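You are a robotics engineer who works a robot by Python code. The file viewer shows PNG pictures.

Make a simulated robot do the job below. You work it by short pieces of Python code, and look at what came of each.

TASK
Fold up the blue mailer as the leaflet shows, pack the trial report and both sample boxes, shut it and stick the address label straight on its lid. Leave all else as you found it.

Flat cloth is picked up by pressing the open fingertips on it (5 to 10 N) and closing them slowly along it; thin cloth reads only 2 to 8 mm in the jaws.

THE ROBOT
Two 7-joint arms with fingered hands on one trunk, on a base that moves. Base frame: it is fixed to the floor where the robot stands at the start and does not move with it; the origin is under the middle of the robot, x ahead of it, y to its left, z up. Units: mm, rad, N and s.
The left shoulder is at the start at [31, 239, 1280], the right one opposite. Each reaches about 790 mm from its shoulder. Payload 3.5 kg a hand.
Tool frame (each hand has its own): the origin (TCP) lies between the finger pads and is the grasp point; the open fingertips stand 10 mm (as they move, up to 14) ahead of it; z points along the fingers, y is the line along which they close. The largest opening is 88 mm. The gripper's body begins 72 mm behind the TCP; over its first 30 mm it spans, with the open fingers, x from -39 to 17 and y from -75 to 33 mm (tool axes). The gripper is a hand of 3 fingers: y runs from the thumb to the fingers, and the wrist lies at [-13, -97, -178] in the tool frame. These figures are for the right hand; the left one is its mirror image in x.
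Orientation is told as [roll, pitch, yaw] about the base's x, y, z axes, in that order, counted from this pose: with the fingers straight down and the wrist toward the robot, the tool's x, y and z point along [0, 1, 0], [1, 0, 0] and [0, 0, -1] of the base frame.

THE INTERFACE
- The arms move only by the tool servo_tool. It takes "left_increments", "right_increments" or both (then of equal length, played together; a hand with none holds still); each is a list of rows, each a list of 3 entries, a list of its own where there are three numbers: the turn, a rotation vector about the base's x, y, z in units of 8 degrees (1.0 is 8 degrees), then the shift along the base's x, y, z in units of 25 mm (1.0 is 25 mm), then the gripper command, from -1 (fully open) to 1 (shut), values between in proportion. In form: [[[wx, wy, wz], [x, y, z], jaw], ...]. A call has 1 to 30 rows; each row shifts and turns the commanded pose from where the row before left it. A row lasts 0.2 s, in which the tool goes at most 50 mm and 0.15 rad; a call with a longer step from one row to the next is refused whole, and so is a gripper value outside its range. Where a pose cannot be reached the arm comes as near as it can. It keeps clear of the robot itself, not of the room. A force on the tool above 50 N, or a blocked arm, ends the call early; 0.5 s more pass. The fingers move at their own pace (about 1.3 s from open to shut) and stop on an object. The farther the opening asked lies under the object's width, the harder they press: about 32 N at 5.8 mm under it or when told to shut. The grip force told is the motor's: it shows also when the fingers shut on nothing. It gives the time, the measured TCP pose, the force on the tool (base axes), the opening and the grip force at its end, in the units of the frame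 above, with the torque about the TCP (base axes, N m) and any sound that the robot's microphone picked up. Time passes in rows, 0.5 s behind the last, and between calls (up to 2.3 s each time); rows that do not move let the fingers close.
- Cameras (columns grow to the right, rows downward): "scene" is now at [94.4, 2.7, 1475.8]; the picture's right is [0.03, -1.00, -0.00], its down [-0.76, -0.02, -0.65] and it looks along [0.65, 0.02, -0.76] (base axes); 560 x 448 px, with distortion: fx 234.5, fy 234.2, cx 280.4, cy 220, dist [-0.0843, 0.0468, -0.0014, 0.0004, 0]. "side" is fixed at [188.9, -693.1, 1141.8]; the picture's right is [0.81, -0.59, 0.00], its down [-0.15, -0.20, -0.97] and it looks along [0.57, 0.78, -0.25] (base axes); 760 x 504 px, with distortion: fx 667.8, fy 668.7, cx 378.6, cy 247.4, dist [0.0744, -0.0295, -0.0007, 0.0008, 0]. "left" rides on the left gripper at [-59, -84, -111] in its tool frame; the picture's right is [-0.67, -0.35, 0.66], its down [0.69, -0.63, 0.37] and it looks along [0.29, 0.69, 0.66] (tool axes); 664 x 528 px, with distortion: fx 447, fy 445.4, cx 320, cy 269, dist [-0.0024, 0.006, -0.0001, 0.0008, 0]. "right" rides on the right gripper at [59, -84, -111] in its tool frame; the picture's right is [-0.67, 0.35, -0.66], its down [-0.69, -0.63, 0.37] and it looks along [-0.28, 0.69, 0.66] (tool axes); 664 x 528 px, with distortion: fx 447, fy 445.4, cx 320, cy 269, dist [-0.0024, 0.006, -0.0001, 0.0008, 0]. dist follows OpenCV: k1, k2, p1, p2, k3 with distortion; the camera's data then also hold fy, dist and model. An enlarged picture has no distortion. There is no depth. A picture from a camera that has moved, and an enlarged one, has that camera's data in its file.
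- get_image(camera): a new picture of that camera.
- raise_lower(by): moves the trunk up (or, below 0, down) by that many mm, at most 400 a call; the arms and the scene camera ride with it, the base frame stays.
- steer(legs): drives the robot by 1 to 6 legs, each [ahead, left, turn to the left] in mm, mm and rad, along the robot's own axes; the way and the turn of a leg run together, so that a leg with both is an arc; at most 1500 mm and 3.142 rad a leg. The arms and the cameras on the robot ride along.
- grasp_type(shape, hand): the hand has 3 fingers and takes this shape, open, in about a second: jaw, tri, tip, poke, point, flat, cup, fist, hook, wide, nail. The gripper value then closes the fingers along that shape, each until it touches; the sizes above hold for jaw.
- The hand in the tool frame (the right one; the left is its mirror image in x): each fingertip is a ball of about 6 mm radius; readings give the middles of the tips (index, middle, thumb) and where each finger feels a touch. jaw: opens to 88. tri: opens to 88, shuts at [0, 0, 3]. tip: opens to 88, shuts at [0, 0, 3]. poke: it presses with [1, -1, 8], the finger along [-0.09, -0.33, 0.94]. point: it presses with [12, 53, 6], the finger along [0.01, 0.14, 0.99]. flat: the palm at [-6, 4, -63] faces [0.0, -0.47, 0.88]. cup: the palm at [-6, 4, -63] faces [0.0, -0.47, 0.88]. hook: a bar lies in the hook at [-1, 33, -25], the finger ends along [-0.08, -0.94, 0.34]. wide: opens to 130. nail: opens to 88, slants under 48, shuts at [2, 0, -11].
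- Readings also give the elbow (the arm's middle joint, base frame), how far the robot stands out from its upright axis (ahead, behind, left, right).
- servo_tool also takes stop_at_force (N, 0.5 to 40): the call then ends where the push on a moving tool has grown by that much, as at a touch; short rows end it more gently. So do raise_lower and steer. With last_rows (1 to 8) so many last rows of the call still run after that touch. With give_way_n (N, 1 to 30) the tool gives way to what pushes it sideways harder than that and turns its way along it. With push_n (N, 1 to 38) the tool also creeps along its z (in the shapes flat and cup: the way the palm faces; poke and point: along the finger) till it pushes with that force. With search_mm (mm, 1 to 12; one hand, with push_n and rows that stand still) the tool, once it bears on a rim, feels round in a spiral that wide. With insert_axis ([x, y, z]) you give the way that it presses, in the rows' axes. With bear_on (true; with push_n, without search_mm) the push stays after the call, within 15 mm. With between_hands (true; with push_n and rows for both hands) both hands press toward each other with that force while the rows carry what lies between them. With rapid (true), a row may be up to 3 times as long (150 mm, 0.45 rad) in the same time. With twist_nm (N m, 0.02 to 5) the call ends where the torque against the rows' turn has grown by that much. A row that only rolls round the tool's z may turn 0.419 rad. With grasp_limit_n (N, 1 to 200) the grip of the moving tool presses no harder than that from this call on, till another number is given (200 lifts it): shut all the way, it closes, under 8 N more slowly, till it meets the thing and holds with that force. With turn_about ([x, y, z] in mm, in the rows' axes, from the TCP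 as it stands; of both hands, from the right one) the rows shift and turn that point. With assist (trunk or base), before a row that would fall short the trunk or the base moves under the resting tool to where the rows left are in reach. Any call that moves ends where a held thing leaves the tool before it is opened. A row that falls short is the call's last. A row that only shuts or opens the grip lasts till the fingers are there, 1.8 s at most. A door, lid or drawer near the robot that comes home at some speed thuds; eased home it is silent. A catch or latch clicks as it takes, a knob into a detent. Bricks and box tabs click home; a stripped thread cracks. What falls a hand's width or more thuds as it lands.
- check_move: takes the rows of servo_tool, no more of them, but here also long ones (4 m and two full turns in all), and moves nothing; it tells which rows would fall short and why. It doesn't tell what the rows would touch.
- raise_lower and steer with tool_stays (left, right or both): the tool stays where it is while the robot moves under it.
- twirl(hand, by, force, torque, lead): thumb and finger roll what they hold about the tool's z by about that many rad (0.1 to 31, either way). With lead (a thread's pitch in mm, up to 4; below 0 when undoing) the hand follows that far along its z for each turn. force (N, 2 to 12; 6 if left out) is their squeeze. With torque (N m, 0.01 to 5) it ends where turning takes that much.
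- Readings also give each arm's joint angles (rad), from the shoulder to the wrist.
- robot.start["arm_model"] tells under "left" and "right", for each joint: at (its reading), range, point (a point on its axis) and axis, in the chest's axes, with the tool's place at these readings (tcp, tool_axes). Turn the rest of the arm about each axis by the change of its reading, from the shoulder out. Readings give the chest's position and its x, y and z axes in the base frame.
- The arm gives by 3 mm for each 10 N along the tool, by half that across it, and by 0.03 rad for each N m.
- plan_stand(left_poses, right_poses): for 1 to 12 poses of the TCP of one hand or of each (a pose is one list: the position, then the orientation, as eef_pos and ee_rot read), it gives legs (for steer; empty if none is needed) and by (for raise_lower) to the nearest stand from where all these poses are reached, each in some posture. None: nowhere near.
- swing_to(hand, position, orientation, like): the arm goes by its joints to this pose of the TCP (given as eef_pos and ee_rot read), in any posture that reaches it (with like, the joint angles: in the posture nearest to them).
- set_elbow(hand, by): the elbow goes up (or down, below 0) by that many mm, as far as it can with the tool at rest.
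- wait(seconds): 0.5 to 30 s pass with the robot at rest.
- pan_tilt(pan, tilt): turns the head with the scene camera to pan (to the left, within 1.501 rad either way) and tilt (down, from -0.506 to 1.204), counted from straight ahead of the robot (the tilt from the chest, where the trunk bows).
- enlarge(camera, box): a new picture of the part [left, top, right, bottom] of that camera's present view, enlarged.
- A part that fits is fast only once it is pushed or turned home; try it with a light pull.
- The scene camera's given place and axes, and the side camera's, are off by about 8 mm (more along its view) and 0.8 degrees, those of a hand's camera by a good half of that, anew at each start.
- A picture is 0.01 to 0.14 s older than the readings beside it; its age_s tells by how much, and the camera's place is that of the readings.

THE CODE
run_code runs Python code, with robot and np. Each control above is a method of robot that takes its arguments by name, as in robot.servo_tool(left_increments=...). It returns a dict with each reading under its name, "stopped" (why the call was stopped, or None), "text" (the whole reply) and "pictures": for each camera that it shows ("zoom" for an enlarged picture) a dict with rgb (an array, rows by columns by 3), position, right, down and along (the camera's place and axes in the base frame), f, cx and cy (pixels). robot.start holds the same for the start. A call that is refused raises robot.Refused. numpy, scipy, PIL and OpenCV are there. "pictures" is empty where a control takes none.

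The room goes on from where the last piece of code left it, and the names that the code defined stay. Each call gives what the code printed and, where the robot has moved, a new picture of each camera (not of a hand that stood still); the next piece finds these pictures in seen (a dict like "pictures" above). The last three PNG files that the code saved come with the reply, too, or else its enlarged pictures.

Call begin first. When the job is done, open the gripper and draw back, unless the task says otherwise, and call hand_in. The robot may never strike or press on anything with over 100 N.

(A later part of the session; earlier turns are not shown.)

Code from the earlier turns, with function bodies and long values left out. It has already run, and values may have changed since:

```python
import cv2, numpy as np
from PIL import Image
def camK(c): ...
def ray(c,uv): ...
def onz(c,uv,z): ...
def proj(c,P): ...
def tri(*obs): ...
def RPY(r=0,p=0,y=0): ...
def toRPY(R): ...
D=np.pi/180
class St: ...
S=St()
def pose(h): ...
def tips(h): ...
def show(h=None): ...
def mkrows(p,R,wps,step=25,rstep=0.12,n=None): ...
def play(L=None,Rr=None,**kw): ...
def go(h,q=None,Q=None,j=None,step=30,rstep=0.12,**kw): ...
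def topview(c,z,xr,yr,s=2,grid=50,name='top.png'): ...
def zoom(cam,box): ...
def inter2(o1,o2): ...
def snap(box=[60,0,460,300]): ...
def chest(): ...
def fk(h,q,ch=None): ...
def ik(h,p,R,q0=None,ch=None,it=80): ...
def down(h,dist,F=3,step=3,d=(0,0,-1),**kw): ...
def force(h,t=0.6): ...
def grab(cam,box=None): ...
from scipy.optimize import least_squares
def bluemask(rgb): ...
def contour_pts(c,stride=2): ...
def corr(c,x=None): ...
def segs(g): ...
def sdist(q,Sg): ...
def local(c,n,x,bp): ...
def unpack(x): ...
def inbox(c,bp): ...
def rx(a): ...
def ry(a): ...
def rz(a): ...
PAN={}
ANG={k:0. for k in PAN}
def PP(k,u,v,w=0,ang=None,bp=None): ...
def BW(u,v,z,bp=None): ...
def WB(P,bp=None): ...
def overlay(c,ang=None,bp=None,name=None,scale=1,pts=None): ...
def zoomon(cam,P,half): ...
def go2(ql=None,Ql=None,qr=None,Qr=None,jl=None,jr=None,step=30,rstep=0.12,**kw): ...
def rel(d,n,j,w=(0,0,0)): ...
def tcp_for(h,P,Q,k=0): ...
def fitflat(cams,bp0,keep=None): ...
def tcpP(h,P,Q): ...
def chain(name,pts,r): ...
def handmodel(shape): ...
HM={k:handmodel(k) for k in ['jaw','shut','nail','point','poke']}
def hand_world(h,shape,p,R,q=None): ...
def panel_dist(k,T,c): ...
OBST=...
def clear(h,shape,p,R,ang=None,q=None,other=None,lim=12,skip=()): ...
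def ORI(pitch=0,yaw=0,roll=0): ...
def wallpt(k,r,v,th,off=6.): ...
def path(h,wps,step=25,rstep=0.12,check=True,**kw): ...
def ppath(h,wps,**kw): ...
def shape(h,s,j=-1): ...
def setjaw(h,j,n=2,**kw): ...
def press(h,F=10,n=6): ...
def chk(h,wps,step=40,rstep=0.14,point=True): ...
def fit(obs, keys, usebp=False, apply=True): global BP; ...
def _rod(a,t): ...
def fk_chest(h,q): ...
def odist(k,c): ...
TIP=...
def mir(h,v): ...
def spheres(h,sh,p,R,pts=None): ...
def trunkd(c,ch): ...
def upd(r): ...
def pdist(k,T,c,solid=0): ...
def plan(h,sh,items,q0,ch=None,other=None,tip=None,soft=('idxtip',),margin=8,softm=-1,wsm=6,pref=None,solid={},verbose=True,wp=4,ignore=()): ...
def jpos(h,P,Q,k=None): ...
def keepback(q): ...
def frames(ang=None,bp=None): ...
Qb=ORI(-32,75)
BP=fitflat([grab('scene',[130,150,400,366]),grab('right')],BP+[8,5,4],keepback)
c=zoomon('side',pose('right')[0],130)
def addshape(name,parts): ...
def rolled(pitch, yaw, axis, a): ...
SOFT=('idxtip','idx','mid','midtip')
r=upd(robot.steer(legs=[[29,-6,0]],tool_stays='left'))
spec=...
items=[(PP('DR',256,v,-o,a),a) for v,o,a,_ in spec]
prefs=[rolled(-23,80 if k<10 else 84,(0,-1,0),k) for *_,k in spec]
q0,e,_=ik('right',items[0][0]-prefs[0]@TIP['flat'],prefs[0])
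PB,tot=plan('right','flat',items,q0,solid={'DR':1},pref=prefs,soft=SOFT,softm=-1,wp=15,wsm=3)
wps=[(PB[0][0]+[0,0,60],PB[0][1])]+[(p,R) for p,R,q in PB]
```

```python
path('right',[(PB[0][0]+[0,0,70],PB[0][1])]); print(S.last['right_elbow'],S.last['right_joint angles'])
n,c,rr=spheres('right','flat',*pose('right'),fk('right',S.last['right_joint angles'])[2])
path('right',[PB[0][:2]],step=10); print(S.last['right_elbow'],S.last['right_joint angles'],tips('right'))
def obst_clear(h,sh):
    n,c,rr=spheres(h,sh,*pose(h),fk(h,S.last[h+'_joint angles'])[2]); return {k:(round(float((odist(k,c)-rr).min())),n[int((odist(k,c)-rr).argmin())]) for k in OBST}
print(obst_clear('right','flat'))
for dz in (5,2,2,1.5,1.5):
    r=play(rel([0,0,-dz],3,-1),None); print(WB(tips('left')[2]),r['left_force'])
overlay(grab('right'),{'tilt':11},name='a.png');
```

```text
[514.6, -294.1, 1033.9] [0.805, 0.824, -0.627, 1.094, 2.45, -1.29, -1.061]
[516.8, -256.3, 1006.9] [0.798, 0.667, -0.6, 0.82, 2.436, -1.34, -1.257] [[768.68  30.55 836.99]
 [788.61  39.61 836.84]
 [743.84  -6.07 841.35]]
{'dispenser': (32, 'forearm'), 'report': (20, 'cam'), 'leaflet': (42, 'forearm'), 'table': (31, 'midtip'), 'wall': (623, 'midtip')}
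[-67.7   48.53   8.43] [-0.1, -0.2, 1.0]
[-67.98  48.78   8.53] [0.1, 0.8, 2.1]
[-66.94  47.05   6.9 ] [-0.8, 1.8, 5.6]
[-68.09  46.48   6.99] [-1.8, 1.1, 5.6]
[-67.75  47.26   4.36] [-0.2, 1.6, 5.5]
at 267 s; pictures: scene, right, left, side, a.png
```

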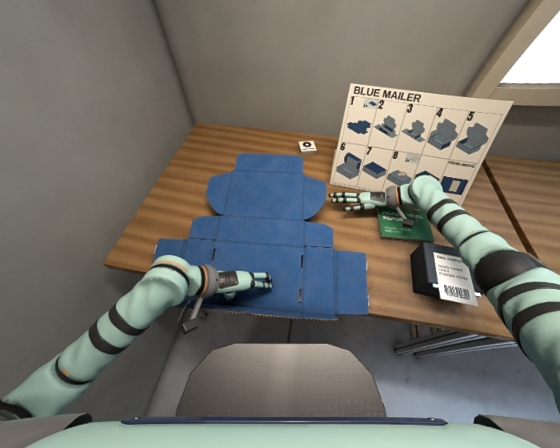

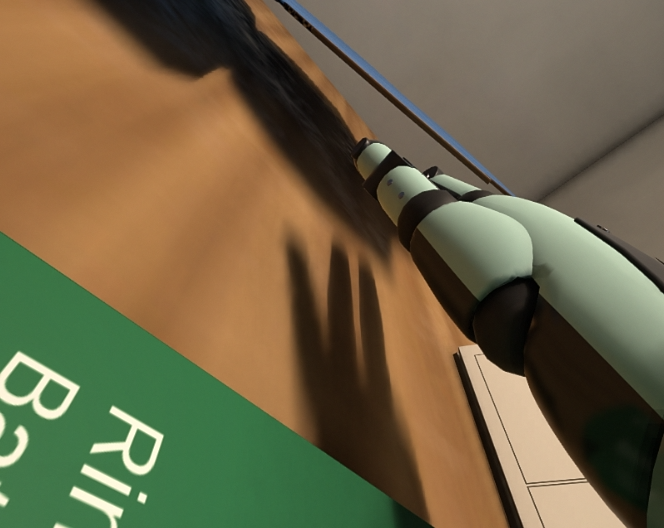

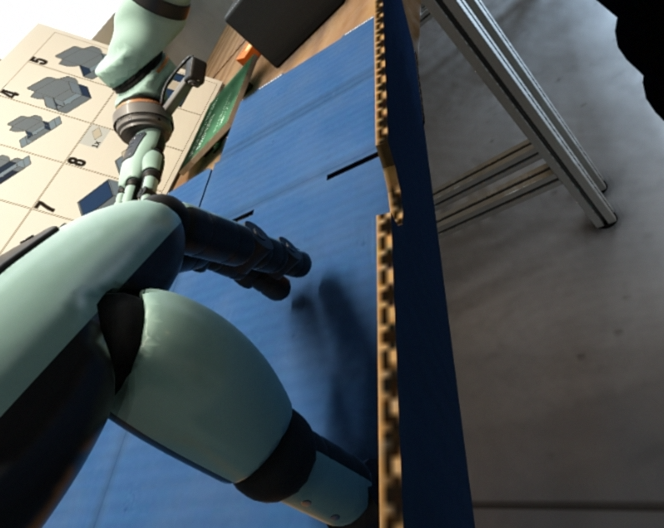

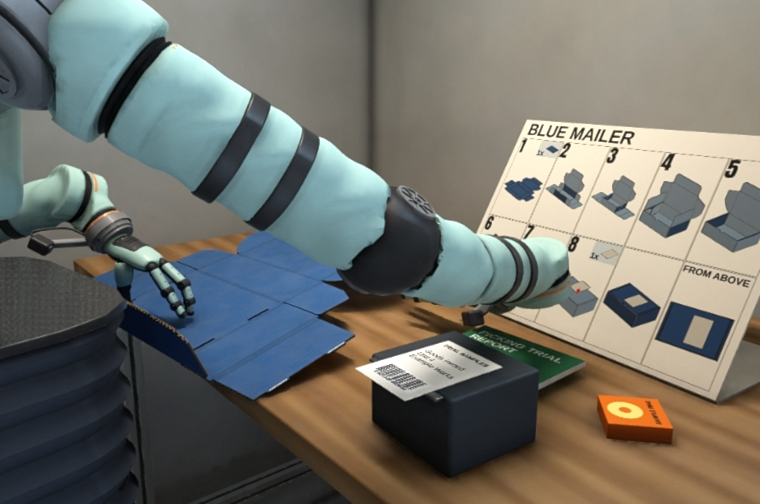

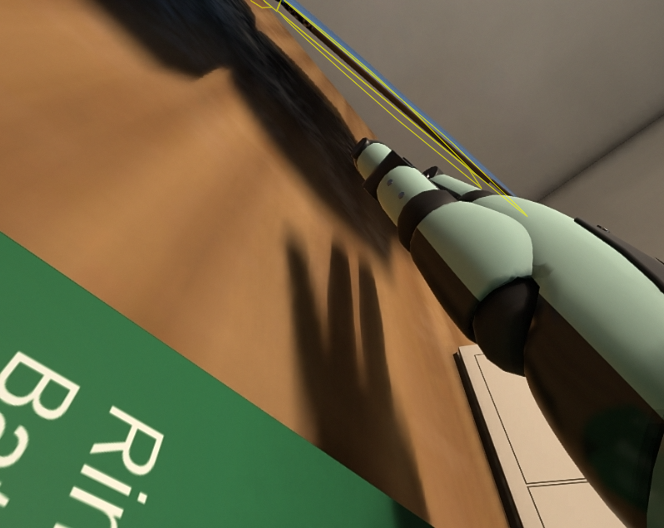

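```python
path('right',[PB[1][:2]],step=8); print(force('right'),S.last.get('right_touch'))
r=play(rel([0,0,10],8,-1),None); print(force('right'),S.last.get('right_touch'))
overlay(grab('scene',[110,130,410,370]),{'tilt':11},name='a.png');
```

```text
[ 1.4 -0.5 -1.1] None
[-0.2  0.6 -0.5] [[11.1, 56.1, -53.9], None, None]
at 275 s; pictures: scene, right, left, side, a.png
```

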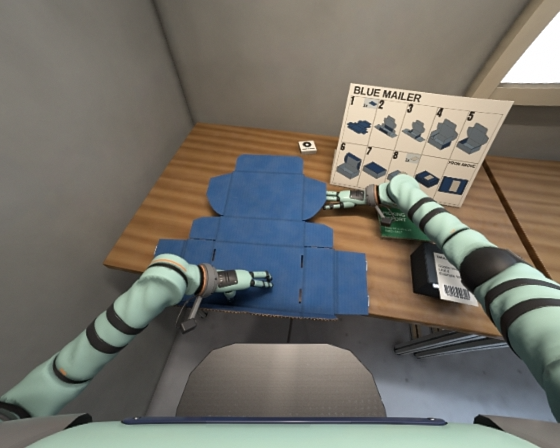

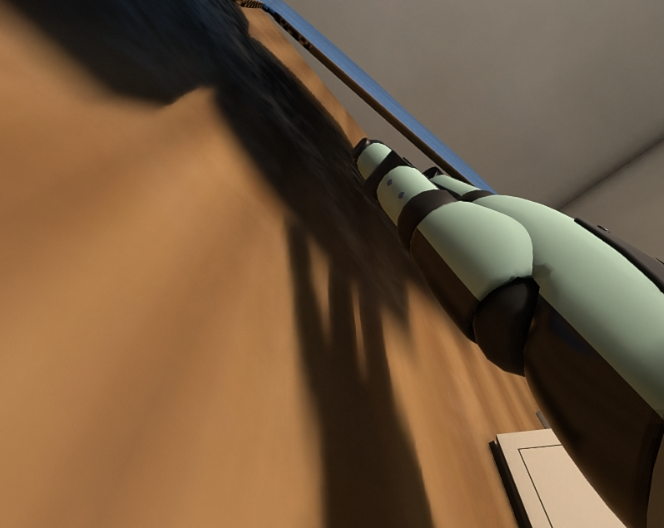

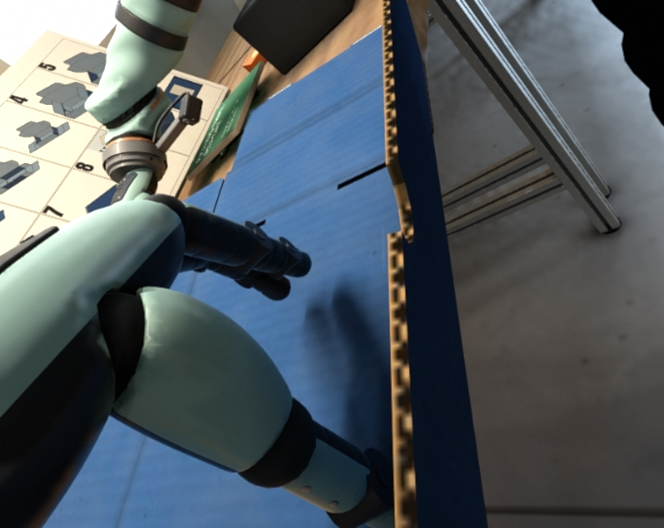

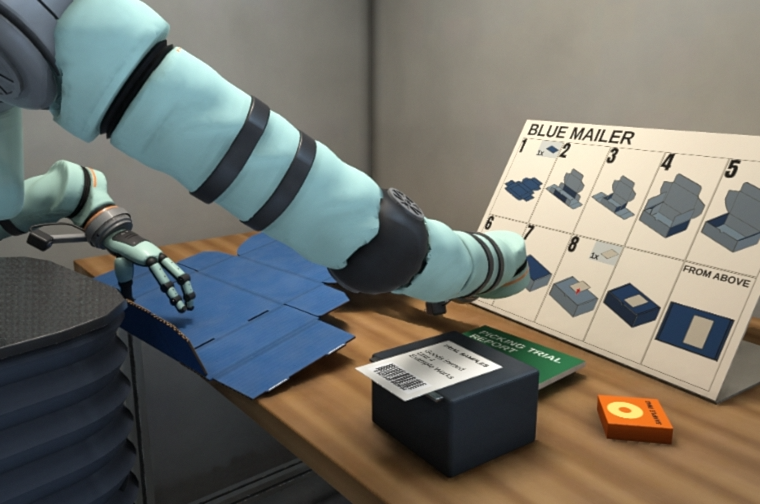

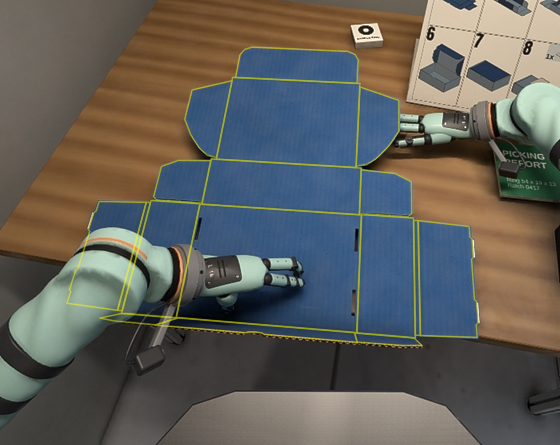

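```python
QL=ORI(0,-62)
path('left',[(BW(-30,10,45),ORI(-10,-62)),(BW(15,15,45),QL)],step=15)
path('left',[(BW(15,15,14),QL)],step=3,check=False); print(force('left'),force('right'))
press('left',16)
for i in (2,3,4):
    path('right',[PB[i][:2]],step=6,rstep=0.05); print(i,force('right'),S.last.get('right_touch'),S.last['left_force'])
overlay(grab('scene',[110,100,410,340]),{'B':40},name='a.png');
```

```text
[ 0.5 -0.8  3.3] [ 1.1  0.1 -1.7]
press [523.2, 216.6, 810.4] [-3.2, 0.6, 14.8] [None, [8.1, 52.5, 9.1], [-0.6, -51.1, 6.9]]
2 [-0.1  0.5 -1.3] [None, [-7.2, 64.2, -52.3], None] [-4.3, 1.8, 15.7]
3 [ 1.9  0.8 -0.6] [None, [-7.9, 61.7, -46.1], None] [-5.6, 2.2, 16.7]
4 [ 1.9 -0.6 -1.2] [None, [-8.5, 83.8, -33.4], None] [-5.0, 3.7, 15.4]
at 290 s; pictures: scene, right, left, side, a.png
```

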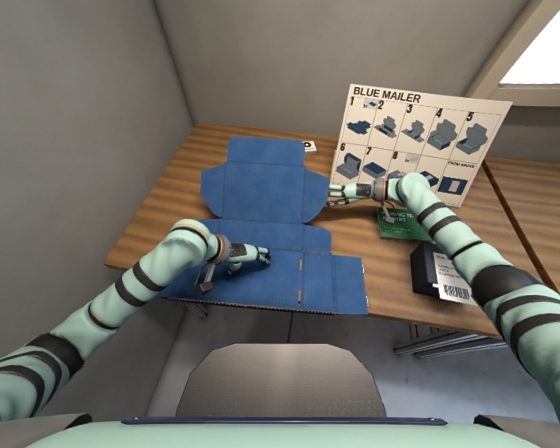

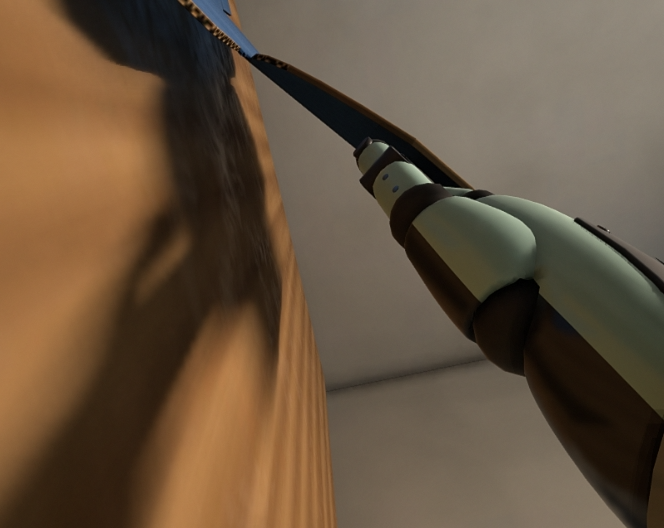

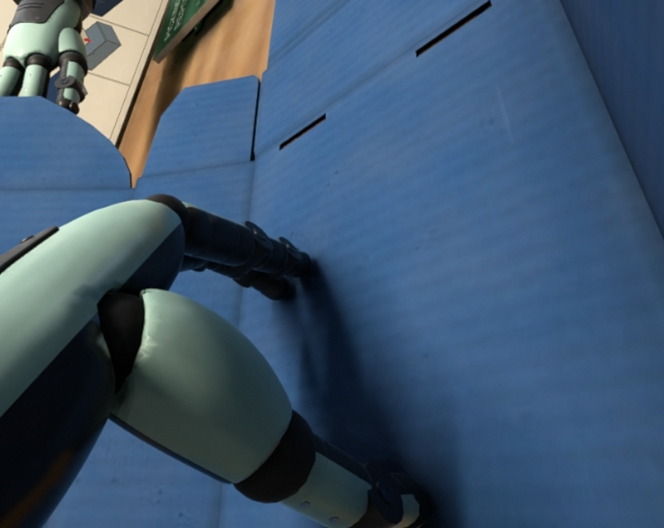

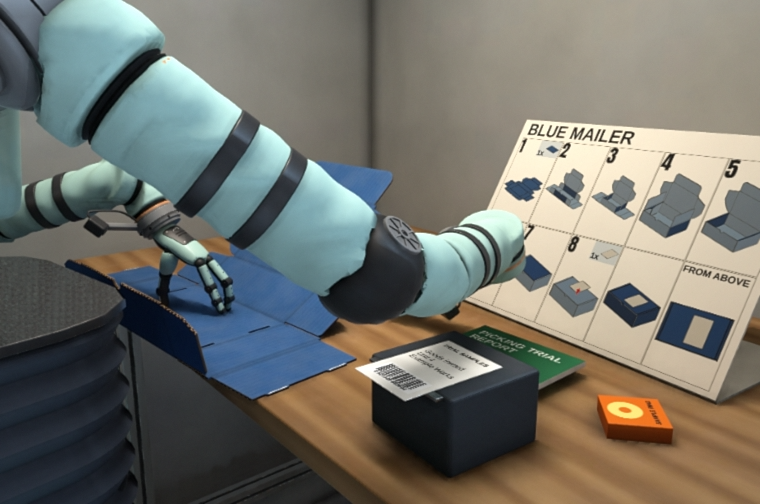

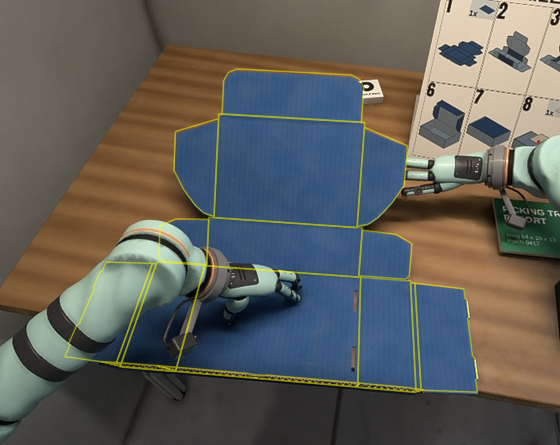

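```python
def clr(h,sh,ang=None,lim=10,pr=None,q=None,skip=()):
    p,R=pr or pose(h); q=S.last[h+'_joint angles'] if (q is None and pr is None) else q
    n,c,r=spheres(h,sh,p,R,None if q is None else fk(h,q)[2]); T=frames(ang); n=np.array(n); out={}
    for k in PAN:
        if k in skip: continue
        d=pdist(k,T,c)-r
        for x in set(n[d<lim]): out[str(x)+'/'+k]=round(float(d[n==x].min()))
    return out
for th in (100,110,120): print(th,clr('left','jaw',{'B':th},skip=('floor',)))
for i in (5,6,7,8):
    path('right',[PB[i][:2]],step=7,rstep=0.05); print(i,force('right'),S.last.get('right_touch'),S.last['left_force'])
overlay(grab('scene',[110,80,410,320]),{'B':100},name='a.png');
```

```text
100 {}
110 {'palm/B': 9, 'wrist/lid': -10, 'mid/lid': 9, 'flange/lid': -7, 'forearm/lid': -14, 'palm/lid': 2, 'wrist/T': -7, 'forearm/T': -9, 'wrist/DL': -10, 'forearm/DL': -14, 'flange/DL': 3}
120 {'mid/B': -1, 'palm/B': 4, 'wrist/lid': -40, 'thenar/lid': 6, 'mid/lid': -7, 'flange/lid': -14, 'forearm/lid': -44, 'idx/lid': 6, 'palm/lid': -13, 'wrist/T': -27, 'forearm/T': -32, 'wrist/DL': -34, 'forearm/DL': -44, 'flange/DL': -7}
5 [ 1.6 -0.9 -1.5] [None, [-7.2, 87.6, -40.7], None] [-5.5, 2.7, 16.0]
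6 [ 1.8 -0.4 -1.2] [None, [-8.2, 85.3, -34.4], None] [-3.8, 2.6, 14.8]
7 [ 1.2 -0.5 -0.3] [[12.0, 79.0, -40.7], None, None] [-3.6, 3.5, 15.4]
8 [1.4 0.4 0.2] [[11.4, 77.8, -37.6], None, None] [-3.8, 3.4, 16.4]
at 302 s; pictures: scene, right, side, a.png
```

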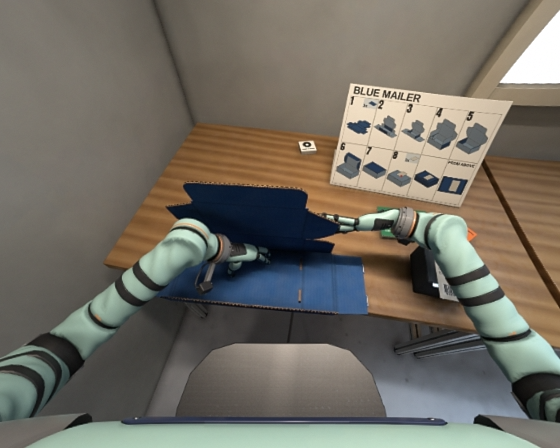

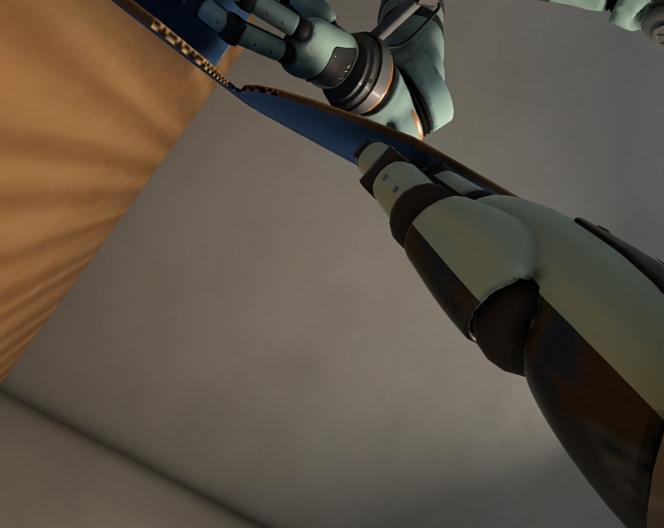

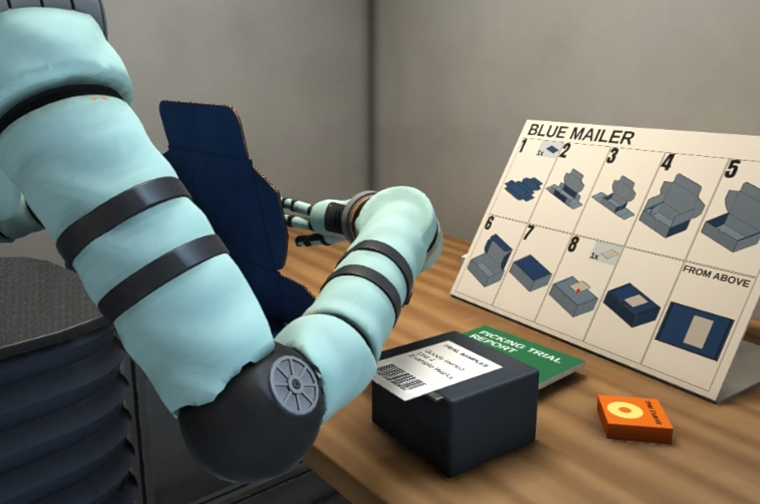

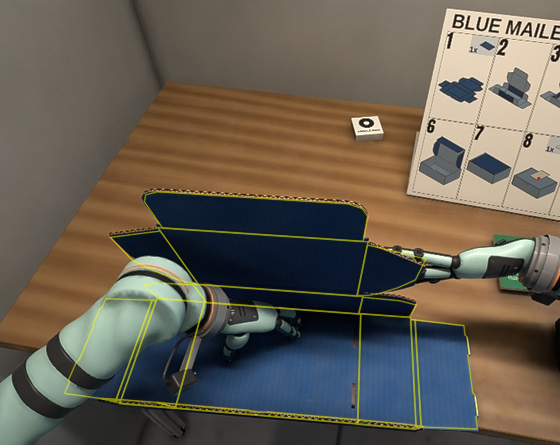

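```python
print(S.last['right_elbow'],S.last['right_joint angles'],obst_clear('right','flat'))
r=upd(robot.set_elbow(hand='right',by=120)); print(r['right_elbow'],r['right_joint angles'],obst_clear('right','flat'))
best=[]
for yaw in (-70,-85,-100):
  for u in (-30,-20):
    for v in (135,150,165):
        Q=ORI(0,yaw); p=BW(u,v,11); q,e,pts=ik('left',p,Q)
        out=clr('left','jaw',{'B':130},lim=8,pr=(p,Q),q=q,skip=('floor','SL','KL','IL'))
        f=WB(p+np.array([[0,50,0],[0,-50,0]])@Q.T)
        print(yaw,u,v,round(e,3),np.round(q,1),np.round(f[:,:2]).tolist(),out)
```

```text
[359.2, -318.3, 929.8] [0.18, 0.63, -0.152, 1.951, 2.171, -0.979, -2.316] {'dispenser': (40, 'forearm'), 'report': (81, 'cam'), 'leaflet': (220, 'flange'), 'table': (86, 'cam'), 'wall': (588, 'midtip')}
  !! right hand out of reach, approached as far as the arm can: row 1
[414.7, -387.7, 1024.7] [0.37, 1.072, -0.606, 1.967, 2.794, -0.522, -2.986] {'dispenser': (48, 'cam'), 'report': (81, 'cam'), 'leaflet': (220, 'flange'), 'table': (85, 'cam'), 'wall': (588, 'midtip')}
-70 -30 135 0.0 [ 0.1  0.9 -0.4  2.1  1.6 -1.3 -0.3] [[-13.0, 88.0], [-47.0, 182.0]] {'palm/lid': 7, 'wrist/DL': 2, 'flange/DL': -12, 'palm/DL': -2}
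-70 -30 150 0.0 [ 0.1  0.9 -0.4  2.1  1.6 -1.3 -0.3] [[-13.0, 103.0], [-47.0, 197.0]] {'flange/DL': 2, 'palm/DL': 0}
-70 -30 165 0.0 [ 0.1  1.  -0.3  2.1  1.7 -1.3 -0.4] [[-13.0, 118.0], [-47.0, 212.0]] {'palm/DL': 2}
-70 -20 135 0.0 [ 0.2  0.9 -0.4  2.1  1.6 -1.3 -0.3] [[-3.0, 88.0], [-37.0, 182.0]] {'mid/lid': 6, 'palm/lid': 1, 'wrist/DL': 5, 'thenar/DL': 7, 'mid/DL': 6, 'flange/DL': -9, 'palm/DL': -10}
-70 -20 150 0.0 [ 0.2  0.9 -0.4  2.1  1.7 -1.3 -0.3] [[-3.0, 103.0], [-37.0, 197.0]] {'thenar/DL': 7, 'mid/DL': 6, 'flange/DL': 5, 'palm/DL': -7}
-70 -20 165 0.0 [ 0.1  1.  -0.3  2.1  1.7 -1.3 -0.4] [[-3.0, 118.0], [-37.0, 212.0]] {'mid/DL': 6, 'palm/DL': -4}
-85 -30 135 0.002 [ 0.3  0.9 -0.5  2.   1.8 -1.4 -0.5] [[-26.0, 85.0], [-34.0, 185.0]] {'flange/DL': -4, 'palm/DL': -10}
-85 -30 150 0.0 [ 0.2  1.  -0.4  2.   1.8 -1.4 -0.6] [[-26.0, 100.0], [-34.0, 200.0]] {'flange/DL': 7, 'palm/DL': -5}
-85 -30 165 0.0 [ 0.2  1.  -0.4  2.   1.9 -1.4 -0.6] [[-26.0, 115.0], [-34.0, 215.0]] {'palm/DL': 0}
-85 -20 135 0.0 [ 0.3  0.9 -0.5  2.   1.8 -1.4 -0.5] [[-16.0, 85.0], [-24.0, 185.0]] {'palm/lid': 2, 'thenar/DL': 2, 'flange/DL': -2, 'palm/DL': -13}
-85 -20 150 0.0 [ 0.3  1.  -0.4  2.   1.9 -1.4 -0.6] [[-16.0, 100.0], [-24.0, 200.0]] {'thenar/DL': 2, 'palm/DL': -11}
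-85 -20 165 0.0 [ 0.2  1.  -0.4  2.   1.9 -1.4 -0.6] [[-16.0, 115.0], [-24.0, 215.0]] {'palm/DL': -6}
-100 -30 135 0.001 [ 0.4  0.9 -0.5  2.   2.  -1.6 -0.7] [[-39.0, 86.0], [-21.0, 184.0]] {'thenar/DL': 5, 'flange/DL': 1, 'palm/DL': -13}
-100 -30 150 0.001 [ 0.3  1.  -0.5  2.   2.  -1.6 -0.7] [[-39.0, 101.0], [-21.0, 199.0]] {'thenar/DL': 5, 'palm/DL': -10}
-100 -30 165 0.002 [ 0.3  1.  -0.5  1.9  2.  -1.6 -0.8] [[-39.0, 116.0], [-21.0, 214.0]] {'palm/DL': -4}
-100 -20 135 0.001 [ 0.4  0.9 -0.5  1.9  2.  -1.6 -0.7] [[-29.0, 86.0], [-11.0, 184.0]] {'palm/lid': 5, 'thenar/DL': -3, 'flange/DL': 6, 'palm/DL': -13}
-100 -20 150 0.001 [ 0.4  1.  -0.5  1.9  2.  -1.6 -0.7] [[-29.0, 101.0], [-11.0, 199.0]] {'thenar/DL': -2, 'palm/DL': -13}
-100 -20 165 0.002 [ 0.4  1.  -0.5  1.9  2.1 -1.6 -0.8] [[-29.0, 116.0], [-11.0, 214.0]] {'thenar/DL': 5, 'palm/DL': -8}
at 305 s; pictures: scene, side
```

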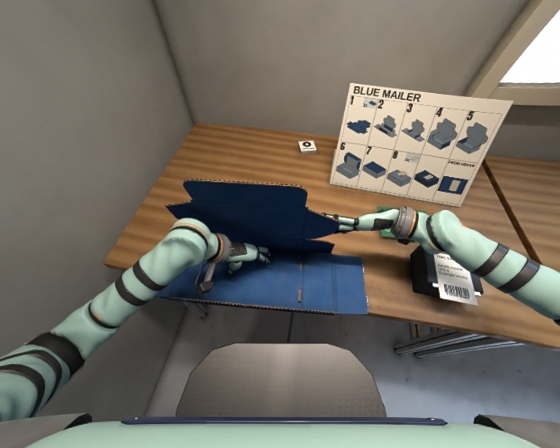

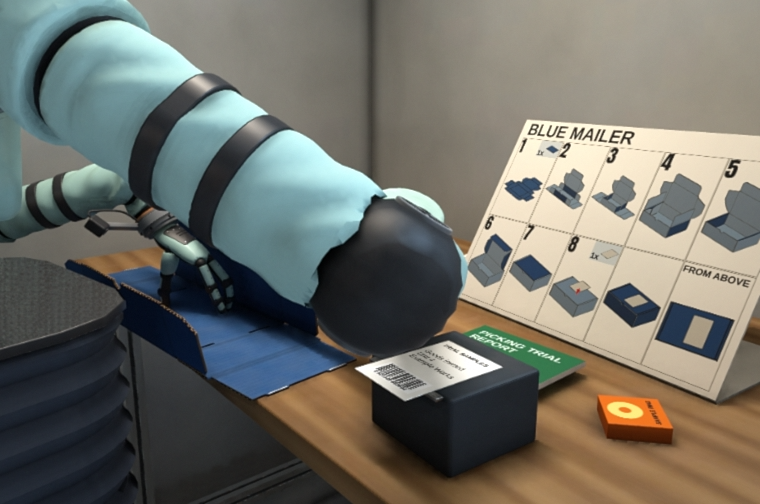

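```python
path('right',[PB[i][:2] for i in (7,6,5)],step=10,rstep=0.08); print(force('right'),S.last.get('right_touch'),S.last['right_elbow'])
p5=PB[5][0]; path('right',[(p5+[15,0,-12],PB[5][1])],step=8); print(force('right'),S.last.get('right_touch'))
c=grab('scene',[110,80,410,320]); overlay(c,{'B':58},name='a.png')
Q=ORI(0,-85); p=BW(2,212,11); q,e,pts=ik('left',p,Q); print(e,q,pts[3],clr('left','jaw',{'B':135},lim=10,pr=(p,Q),q=q,skip=('floor','SL','KL','IL')))
```

```text
[ 0.6 -0.2 -0.7] None [488.6, -304.1, 1004.7]
[-0.1 -0.7 -0.4] None
0.001078266501958541 [ 0.28  1.02 -0.37  1.82  2.02 -1.49 -0.75] [ 195.55  563.13 1012.94] {}
at 313 s; pictures: scene, right, side, a.png
```

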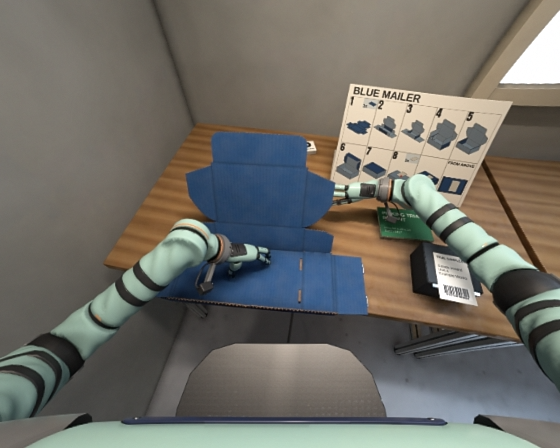

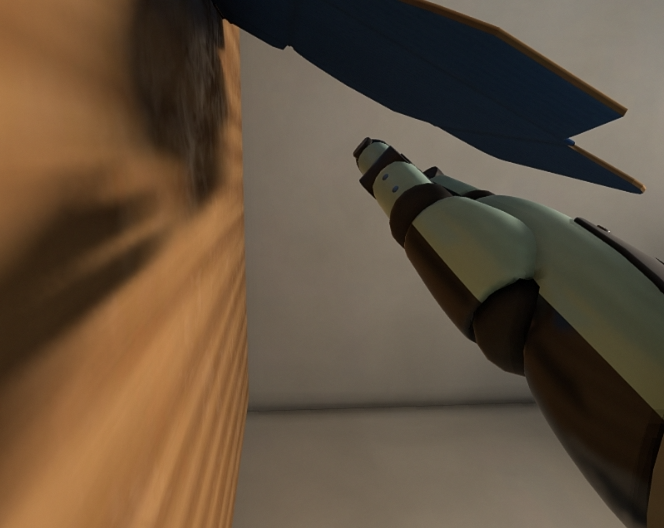

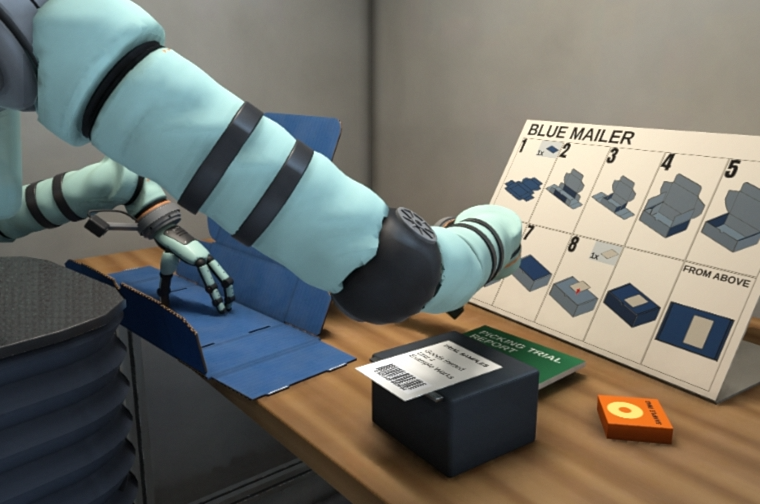

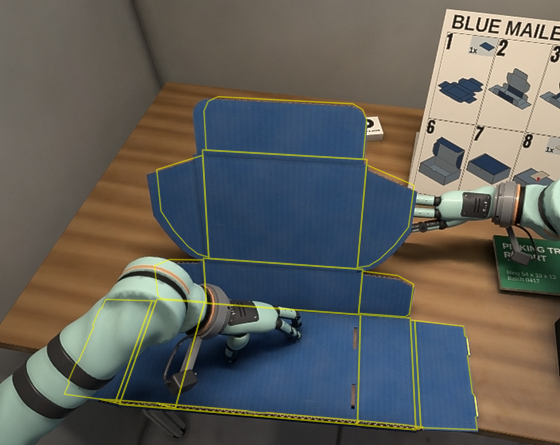

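```python
ANG['B']=63.
play(rel([0,0,25],3,-1),None)
Q=ORI(0,-85)
path('left',[(BW(2,212,36),Q),(BW(2,212,16),Q)],step=20); down('left',10,F=3,step=1.5); press('left',16); print(S.last['left_elbow'])
spec=[(-136,15,{'B':t},k) for t,k in [(55,40),(70,46),(85,52),(100,58),(114,63),(127,68)]]
items=[(PP('DR',256,v,-o,a),a) for v,o,a,_ in spec]; prefs=[rolled(-20,84,(0,-1,0),k) for *_,k in spec]
PB2,tot=plan('right','flat',items,S.last['right_joint angles'],solid={'DR':1},pref=prefs,soft=SOFT+('thumbtip','thumb'),softm=-3,wp=25,wsm=3)
print(chk('right',[(p,R) for p,R,q in PB2],point=False))
```

```text
STOPPED stopped in row 4 (left hand): the force on the tool changed by as much as was asked; the commanded pose now lies on the row's line, as far along as the tool got
press [485.5, 408.1, 811.2] [-2.0, 3.1, 17.0] [None, [8.0, 51.6, 8.5], [-0.2, -50.9, 6.3]]
[188.4, 551.4, 998.1]
0 [-47. -22. 108.] err 0.3 [ 0.6  0.8 -0.6  1.5  2.4 -0.8 -1.9] {'idx/DR': -7, 'idxtip/DR': -1, 'mid/DR': -4}
1 [-54. -19. 112.] err 0.4 [ 0.5  0.9 -0.6  1.7  2.3 -0.7 -2. ] {'idx/DR': -8, 'idxtip/DR': -2, 'mid/DR': -3}
2 [-59. -15. 116.] err 0.5 [ 0.4  1.  -0.5  1.9  2.2 -0.6 -2. ] {'idx/DR': -8, 'idxtip/DR': -4, 'mid/DR': -1}
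3 [-65. -10. 119.] err 0.6 [ 0.3  1.  -0.5  2.   2.1 -0.6 -2. ] {'idx/DR': -8, 'idxtip/DR': -5}
4 [-68.  -6. 121.] err 0.8 [ 0.2  1.1 -0.5  2.2  2.1 -0.5 -2.1] {'idx/DR': -8, 'idxtip/DR': -6}
5 [-71.  -1. 122.] err 0.9 [ 0.1  1.1 -0.4  2.3  1.9 -0.5 -2.2] {'idx/DR': -7, 'idxtip/DR': -6}
every row is in reach
at 322 s; pictures: scene, left, side
```

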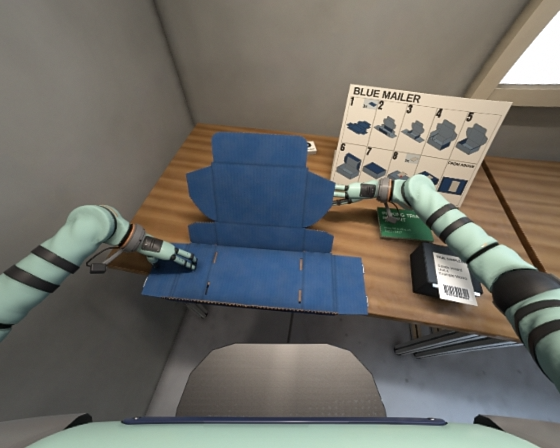

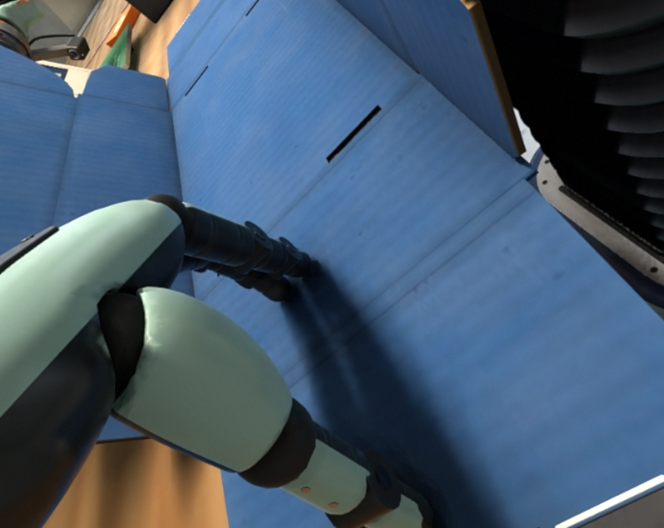

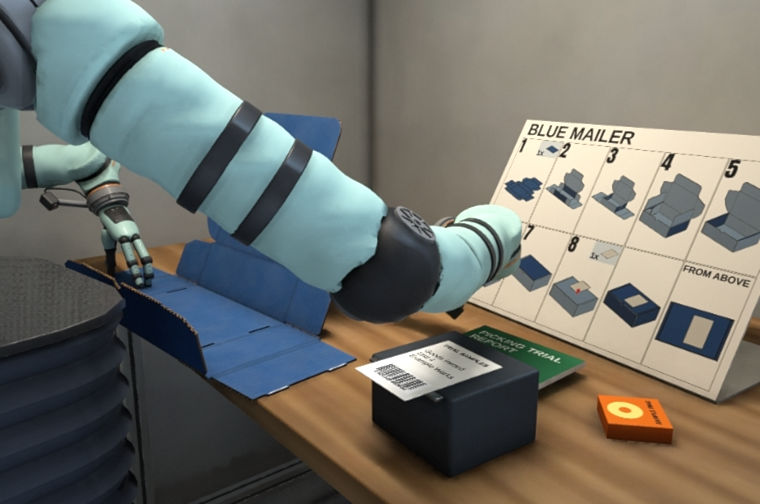

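```python
path('right',[PB2[i][:2] for i in (0,1,2,3)],step=9,rstep=0.06); print(S.last['right_elbow'],obst_clear('right','flat'),S.last['left_force'])
pe=PB2[4][0]*0.15+PB2[5][0]*0.85
path('right',[PB2[4][:2],(pe,PB2[5][1])],step=6,rstep=0.06); print(force('right',1),S.last['right_elbow'],obst_clear('right','flat'),S.last['left_force'])
a=overlay(grab('scene',[110,80,410,320]),{'B':128})
path('right',[PB2[i][:2] for i in (4,3,2,1)],step=9,rstep=0.06); print(force('right',1),S.last.get('right_touch'))
b=overlay(grab('scene',[110,80,410,320]),{'B':90})
Image.fromarray(np.hstack([a,b])).save('a.png')
overlay(grab('left'),{'B':90},name='b.png');
```

```text
[407.8, -394.0, 1022.3] {'dispenser': (51, 'cam'), 'report': (119, 'cam'), 'leaflet': (226, 'flange'), 'table': (109, 'cam'), 'wall': (589, 'midtip')} [-1.6, 5.6, 17.7]
[ 1.  -0.4  0.6] [359.8, -415.6, 1028.4] {'dispenser': (34, 'cam'), 'report': (154, 'cam'), 'leaflet': (299, 'flange'), 'table': (95, 'cam'), 'wall': (598, 'midtip')} [-1.3, 0.9, 14.6]
[ 0.  -0.1 -0.3] None
at 337 s; pictures: scene, right, left, side, a.png, b.png
```

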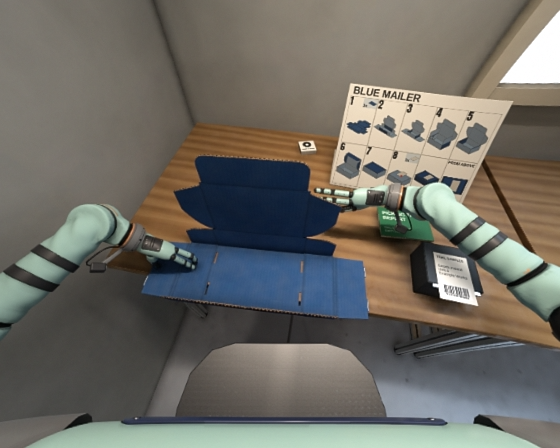

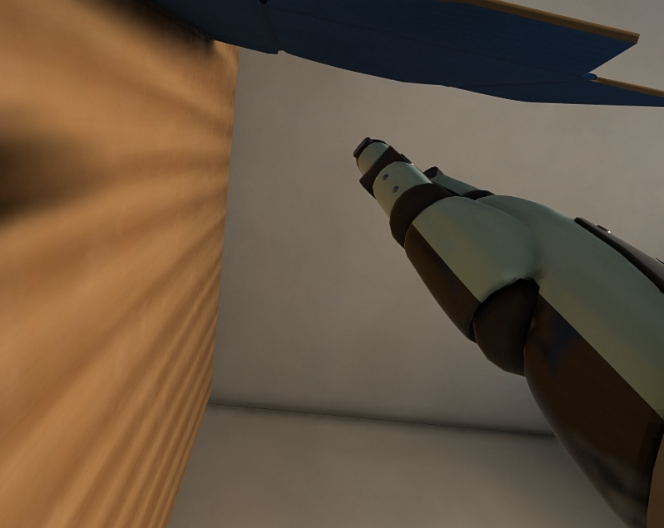

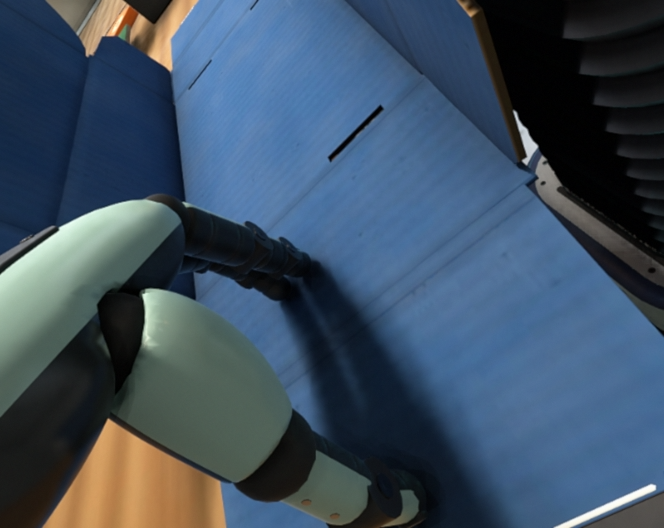

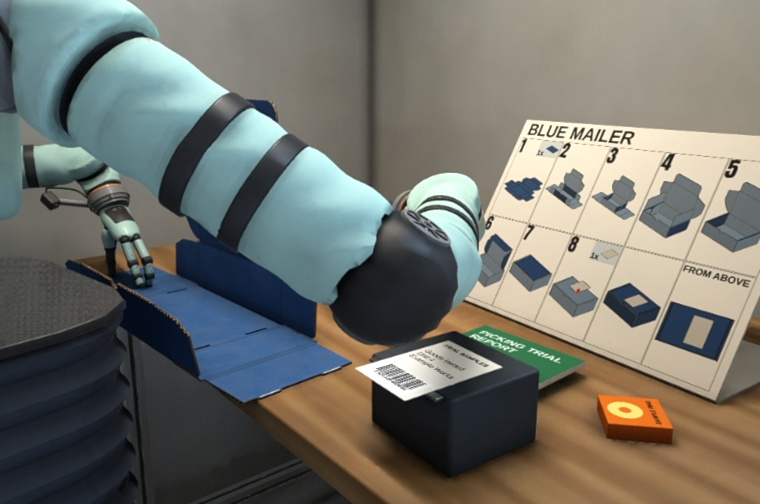

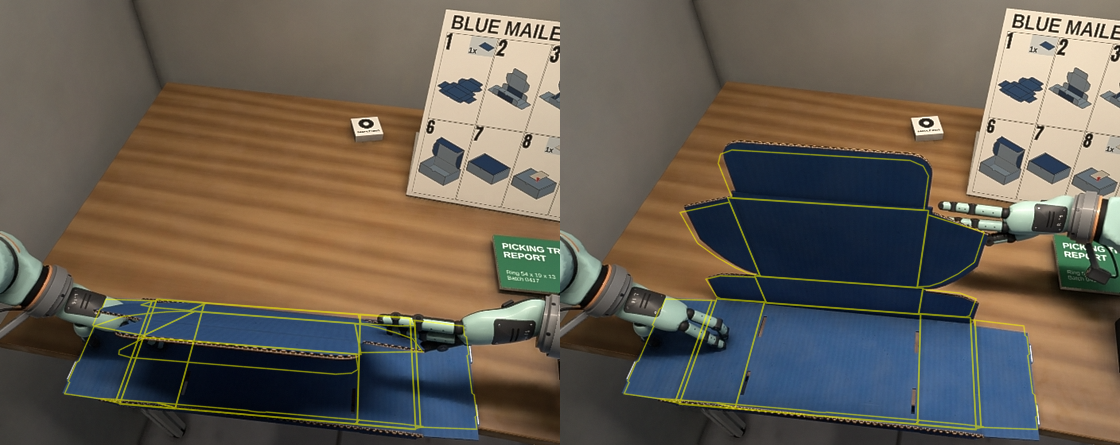

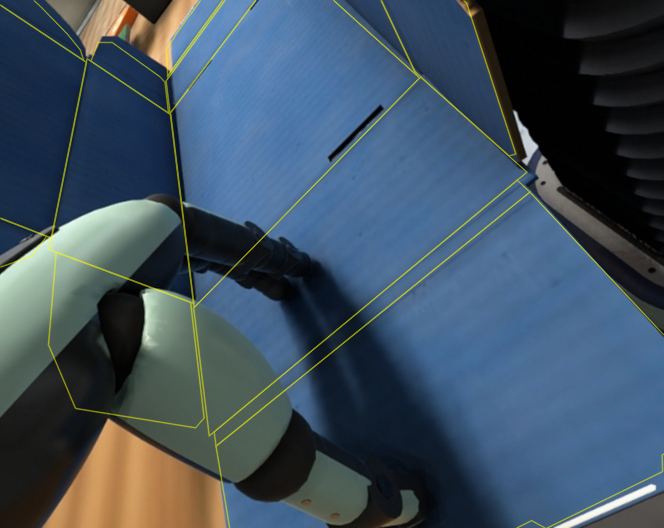

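```python
def bluemask2(rgb):
    f=cv2.GaussianBlur(rgb.astype('f4'),(0,0),0.7); r,g,b=f[...,0],f[...,1],f[...,2]
    return (r<0.56*b)&(g<0.8*b)&(b>24)
def edgepts(c,stride=3):
    m=bluemask2(c['rgb']).astype('u1'); m=cv2.morphologyEx(m,cv2.MORPH_OPEN,np.ones((2,2),'u1'),anchor=(0,0)) if False else m
    n,lab,st,_=cv2.connectedComponentsWithStats(m); m=np.isin(lab,[k for k in range(1,n) if st[k,4]>400]).astype('u1')
    M=cv2.resize(cv2.GaussianBlur(m.astype('f4'),(0,0),0.8),None,fx=3,fy=3,interpolation=cv2.INTER_LINEAR)>0.5
    cs,_=cv2.findContours(M.astype('u1'),cv2.RETR_LIST,cv2.CHAIN_APPROX_NONE)
    p=np.vstack([x[:,0] for x in cs if len(x)>60])[::3*stride].astype(float); p=(p+0.5)/3-0.5
    H,W=m.shape; p=p[(p[:,0]>3)&(p[:,0]<W-4)&(p[:,1]>3)&(p[:,1]<H-4)]
    K,d,_,_=camK(c); n=cv2.undistortPoints(p[:,None],K,d)[:,0]; cc=corr(c); R=np.array([cc['right'],cc['down'],cc['along']]); v=np.c_[n,np.ones(len(n))]@R; v/=np.linalg.norm(v,axis=1)[:,None]
    ok=np.ones(len(v),bool)
    for h in('left','right'):
        sh=S.last[h+'_shape']; sh=sh if sh in HM else 'jaw'; nm,cs_,r=spheres(h,sh,*pose(h),fk(h,S.last[h+'_joint angles'])[2]); k=np.array([not(x=='cam' and c['cam']==h) and not (c['cam']==h and x in('flange','wrist','forearm','upper')) for x in nm]); w=cs_[k]-cc['position']; t=v@w.T
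        dd=np.sqrt(np.maximum((w*w).sum(1)-t*t,0)); ok&=~((dd<r[k]*1.15+4)&(t>0)).any(1)
    return cc['position'],v[ok],p[ok]
SLOT=[np.array([(a*26,s*111),(a*59,s*111),(a*59,s*117),(a*26,s*117)],float) for a in(1,-1) for s in(1,-1)]
def medges(ang,bp):
    A=[];B=[]
    for k,(R,t) in frames(ang,bp).items():
        for poly in [np.array(PAN[k][3],float)]+(SLOT if k=='floor' else []):
            for w in ((1.5,) if k=='floor' else (1.5,-1.5)):
                P=np.c_[poly,np.full(len(poly),w)]@R.T+t; A.append(P); B.append(np.roll(P,-1,0))
    return np.vstack(A),np.vstack(B)
def raydist(o,v,A,B):
    d=B-A; L=np.linalg.norm(d,axis=-1); d=d/L[...,None]; w=A-o
    b=(v*d).sum(-1); wv=(w*v).sum(-1); wd=(w*d).sum(-1); s=(b*wv-wd)/np.maximum(1-b*b,1e-4); sc=np.clip(s,0,L)
    P=w+sc[...,None]*d; e=P-(P*v).sum(-1)[...,None]*v; nrm=np.cross(v,d); nrm/=np.maximum(np.linalg.norm(nrm,axis=-1),1e-6)[...,None]
    return np.linalg.norm(e,axis=-1),(w*nrm).sum(-1),s/L
def autofit(cams,keys,usebp=True,thrs=(12,7,4,2.5),apply=True,prior=0.15):
    global BP
    E=[edgepts(c) for c in cams]; x=np.r_[[ANG[k] for k in keys],BP if usebp else []].astype(float); x0=x.copy()
    un=lambda x:(dict(zip(keys,x)),x[len(keys):] if usebp else BP)
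    for thr in thrs:
        A,B=medges(*un(x)); sel=[]
        for o,v,_ in E:
            dd,_,t=raydist(o,v[:,None],A[None],B[None]); k=dd.argmin(1); i=np.arange(len(v)); ok=(dd[i,k]<thr)&(t[i,k]>0)&(t[i,k]<1); sel.append((o,v[ok],k[ok]))
        def f(x):
            A,B=medges(*un(x)); return np.concatenate([raydist(o,v,A[k],B[k])[1] for o,v,k in sel]+[(x-x0)*prior])
        s=least_squares(f,x,loss='soft_l1',max_nfev=10); x=s.x
    sd=np.sqrt(np.diag(np.linalg.inv(s.jac.T@s.jac)))*2
    a,bp=un(x); print('autofit',{k:(round(float(v),1),round(float(e),1)) for (k,v),e in zip(a.items(),sd)},bp,[(len(s_[1]),len(e[1])) for s_,e in zip(sel,E)],'rms',round(float(np.sqrt(np.mean(s.fun**2))),2))
    if apply: ANG.update({k:float(v) for k,v in a.items()}); BP=np.array(bp)
def sceneview(half=150):
    return zoomon('scene',BW(20,0,90),half)
path('left',[(pose('left')[0]+[0,0,110],ORI(0,-70))])
p,R=pose('right'); path('right',[(p+[0,-70,40],R),([600,-120,1010],ORI(-10,50))]); print(S.last['right_elbow'])
ANG['B']=87.; BP=BP+[-3,0,-1.2]
cams=[sceneview(),grab('left'),grab('right'),grab('side',[20,80,460,420])]
autofit(cams,['F','B','lid','DR'])
Image.fromarray(np.hstack([overlay(cams[0])[:440],overlay(cams[3])[:440]])).save('a.png')
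Image.fromarray(np.hstack([overlay(cams[1]),overlay(cams[2])])).save('b.png')
```

```text
!! left elbow [181.6, 590.3, 1064.0]
  !! left elbow [181.7, 589.3, 1061.6]
[365.1, -430.8, 1282.7]
autofit {'F': (80.4, 0.2), 'B': (86.3, 0.2), 'lid': (1.1, 0.3), 'DR': (2.1, 0.3)} [505.07 199.2    6.11] [(526, 540), (446, 461), (362, 439), (586, 616)] rms 0.8
at 344 s; pictures: scene, right, left, side, a.png, b.png
```

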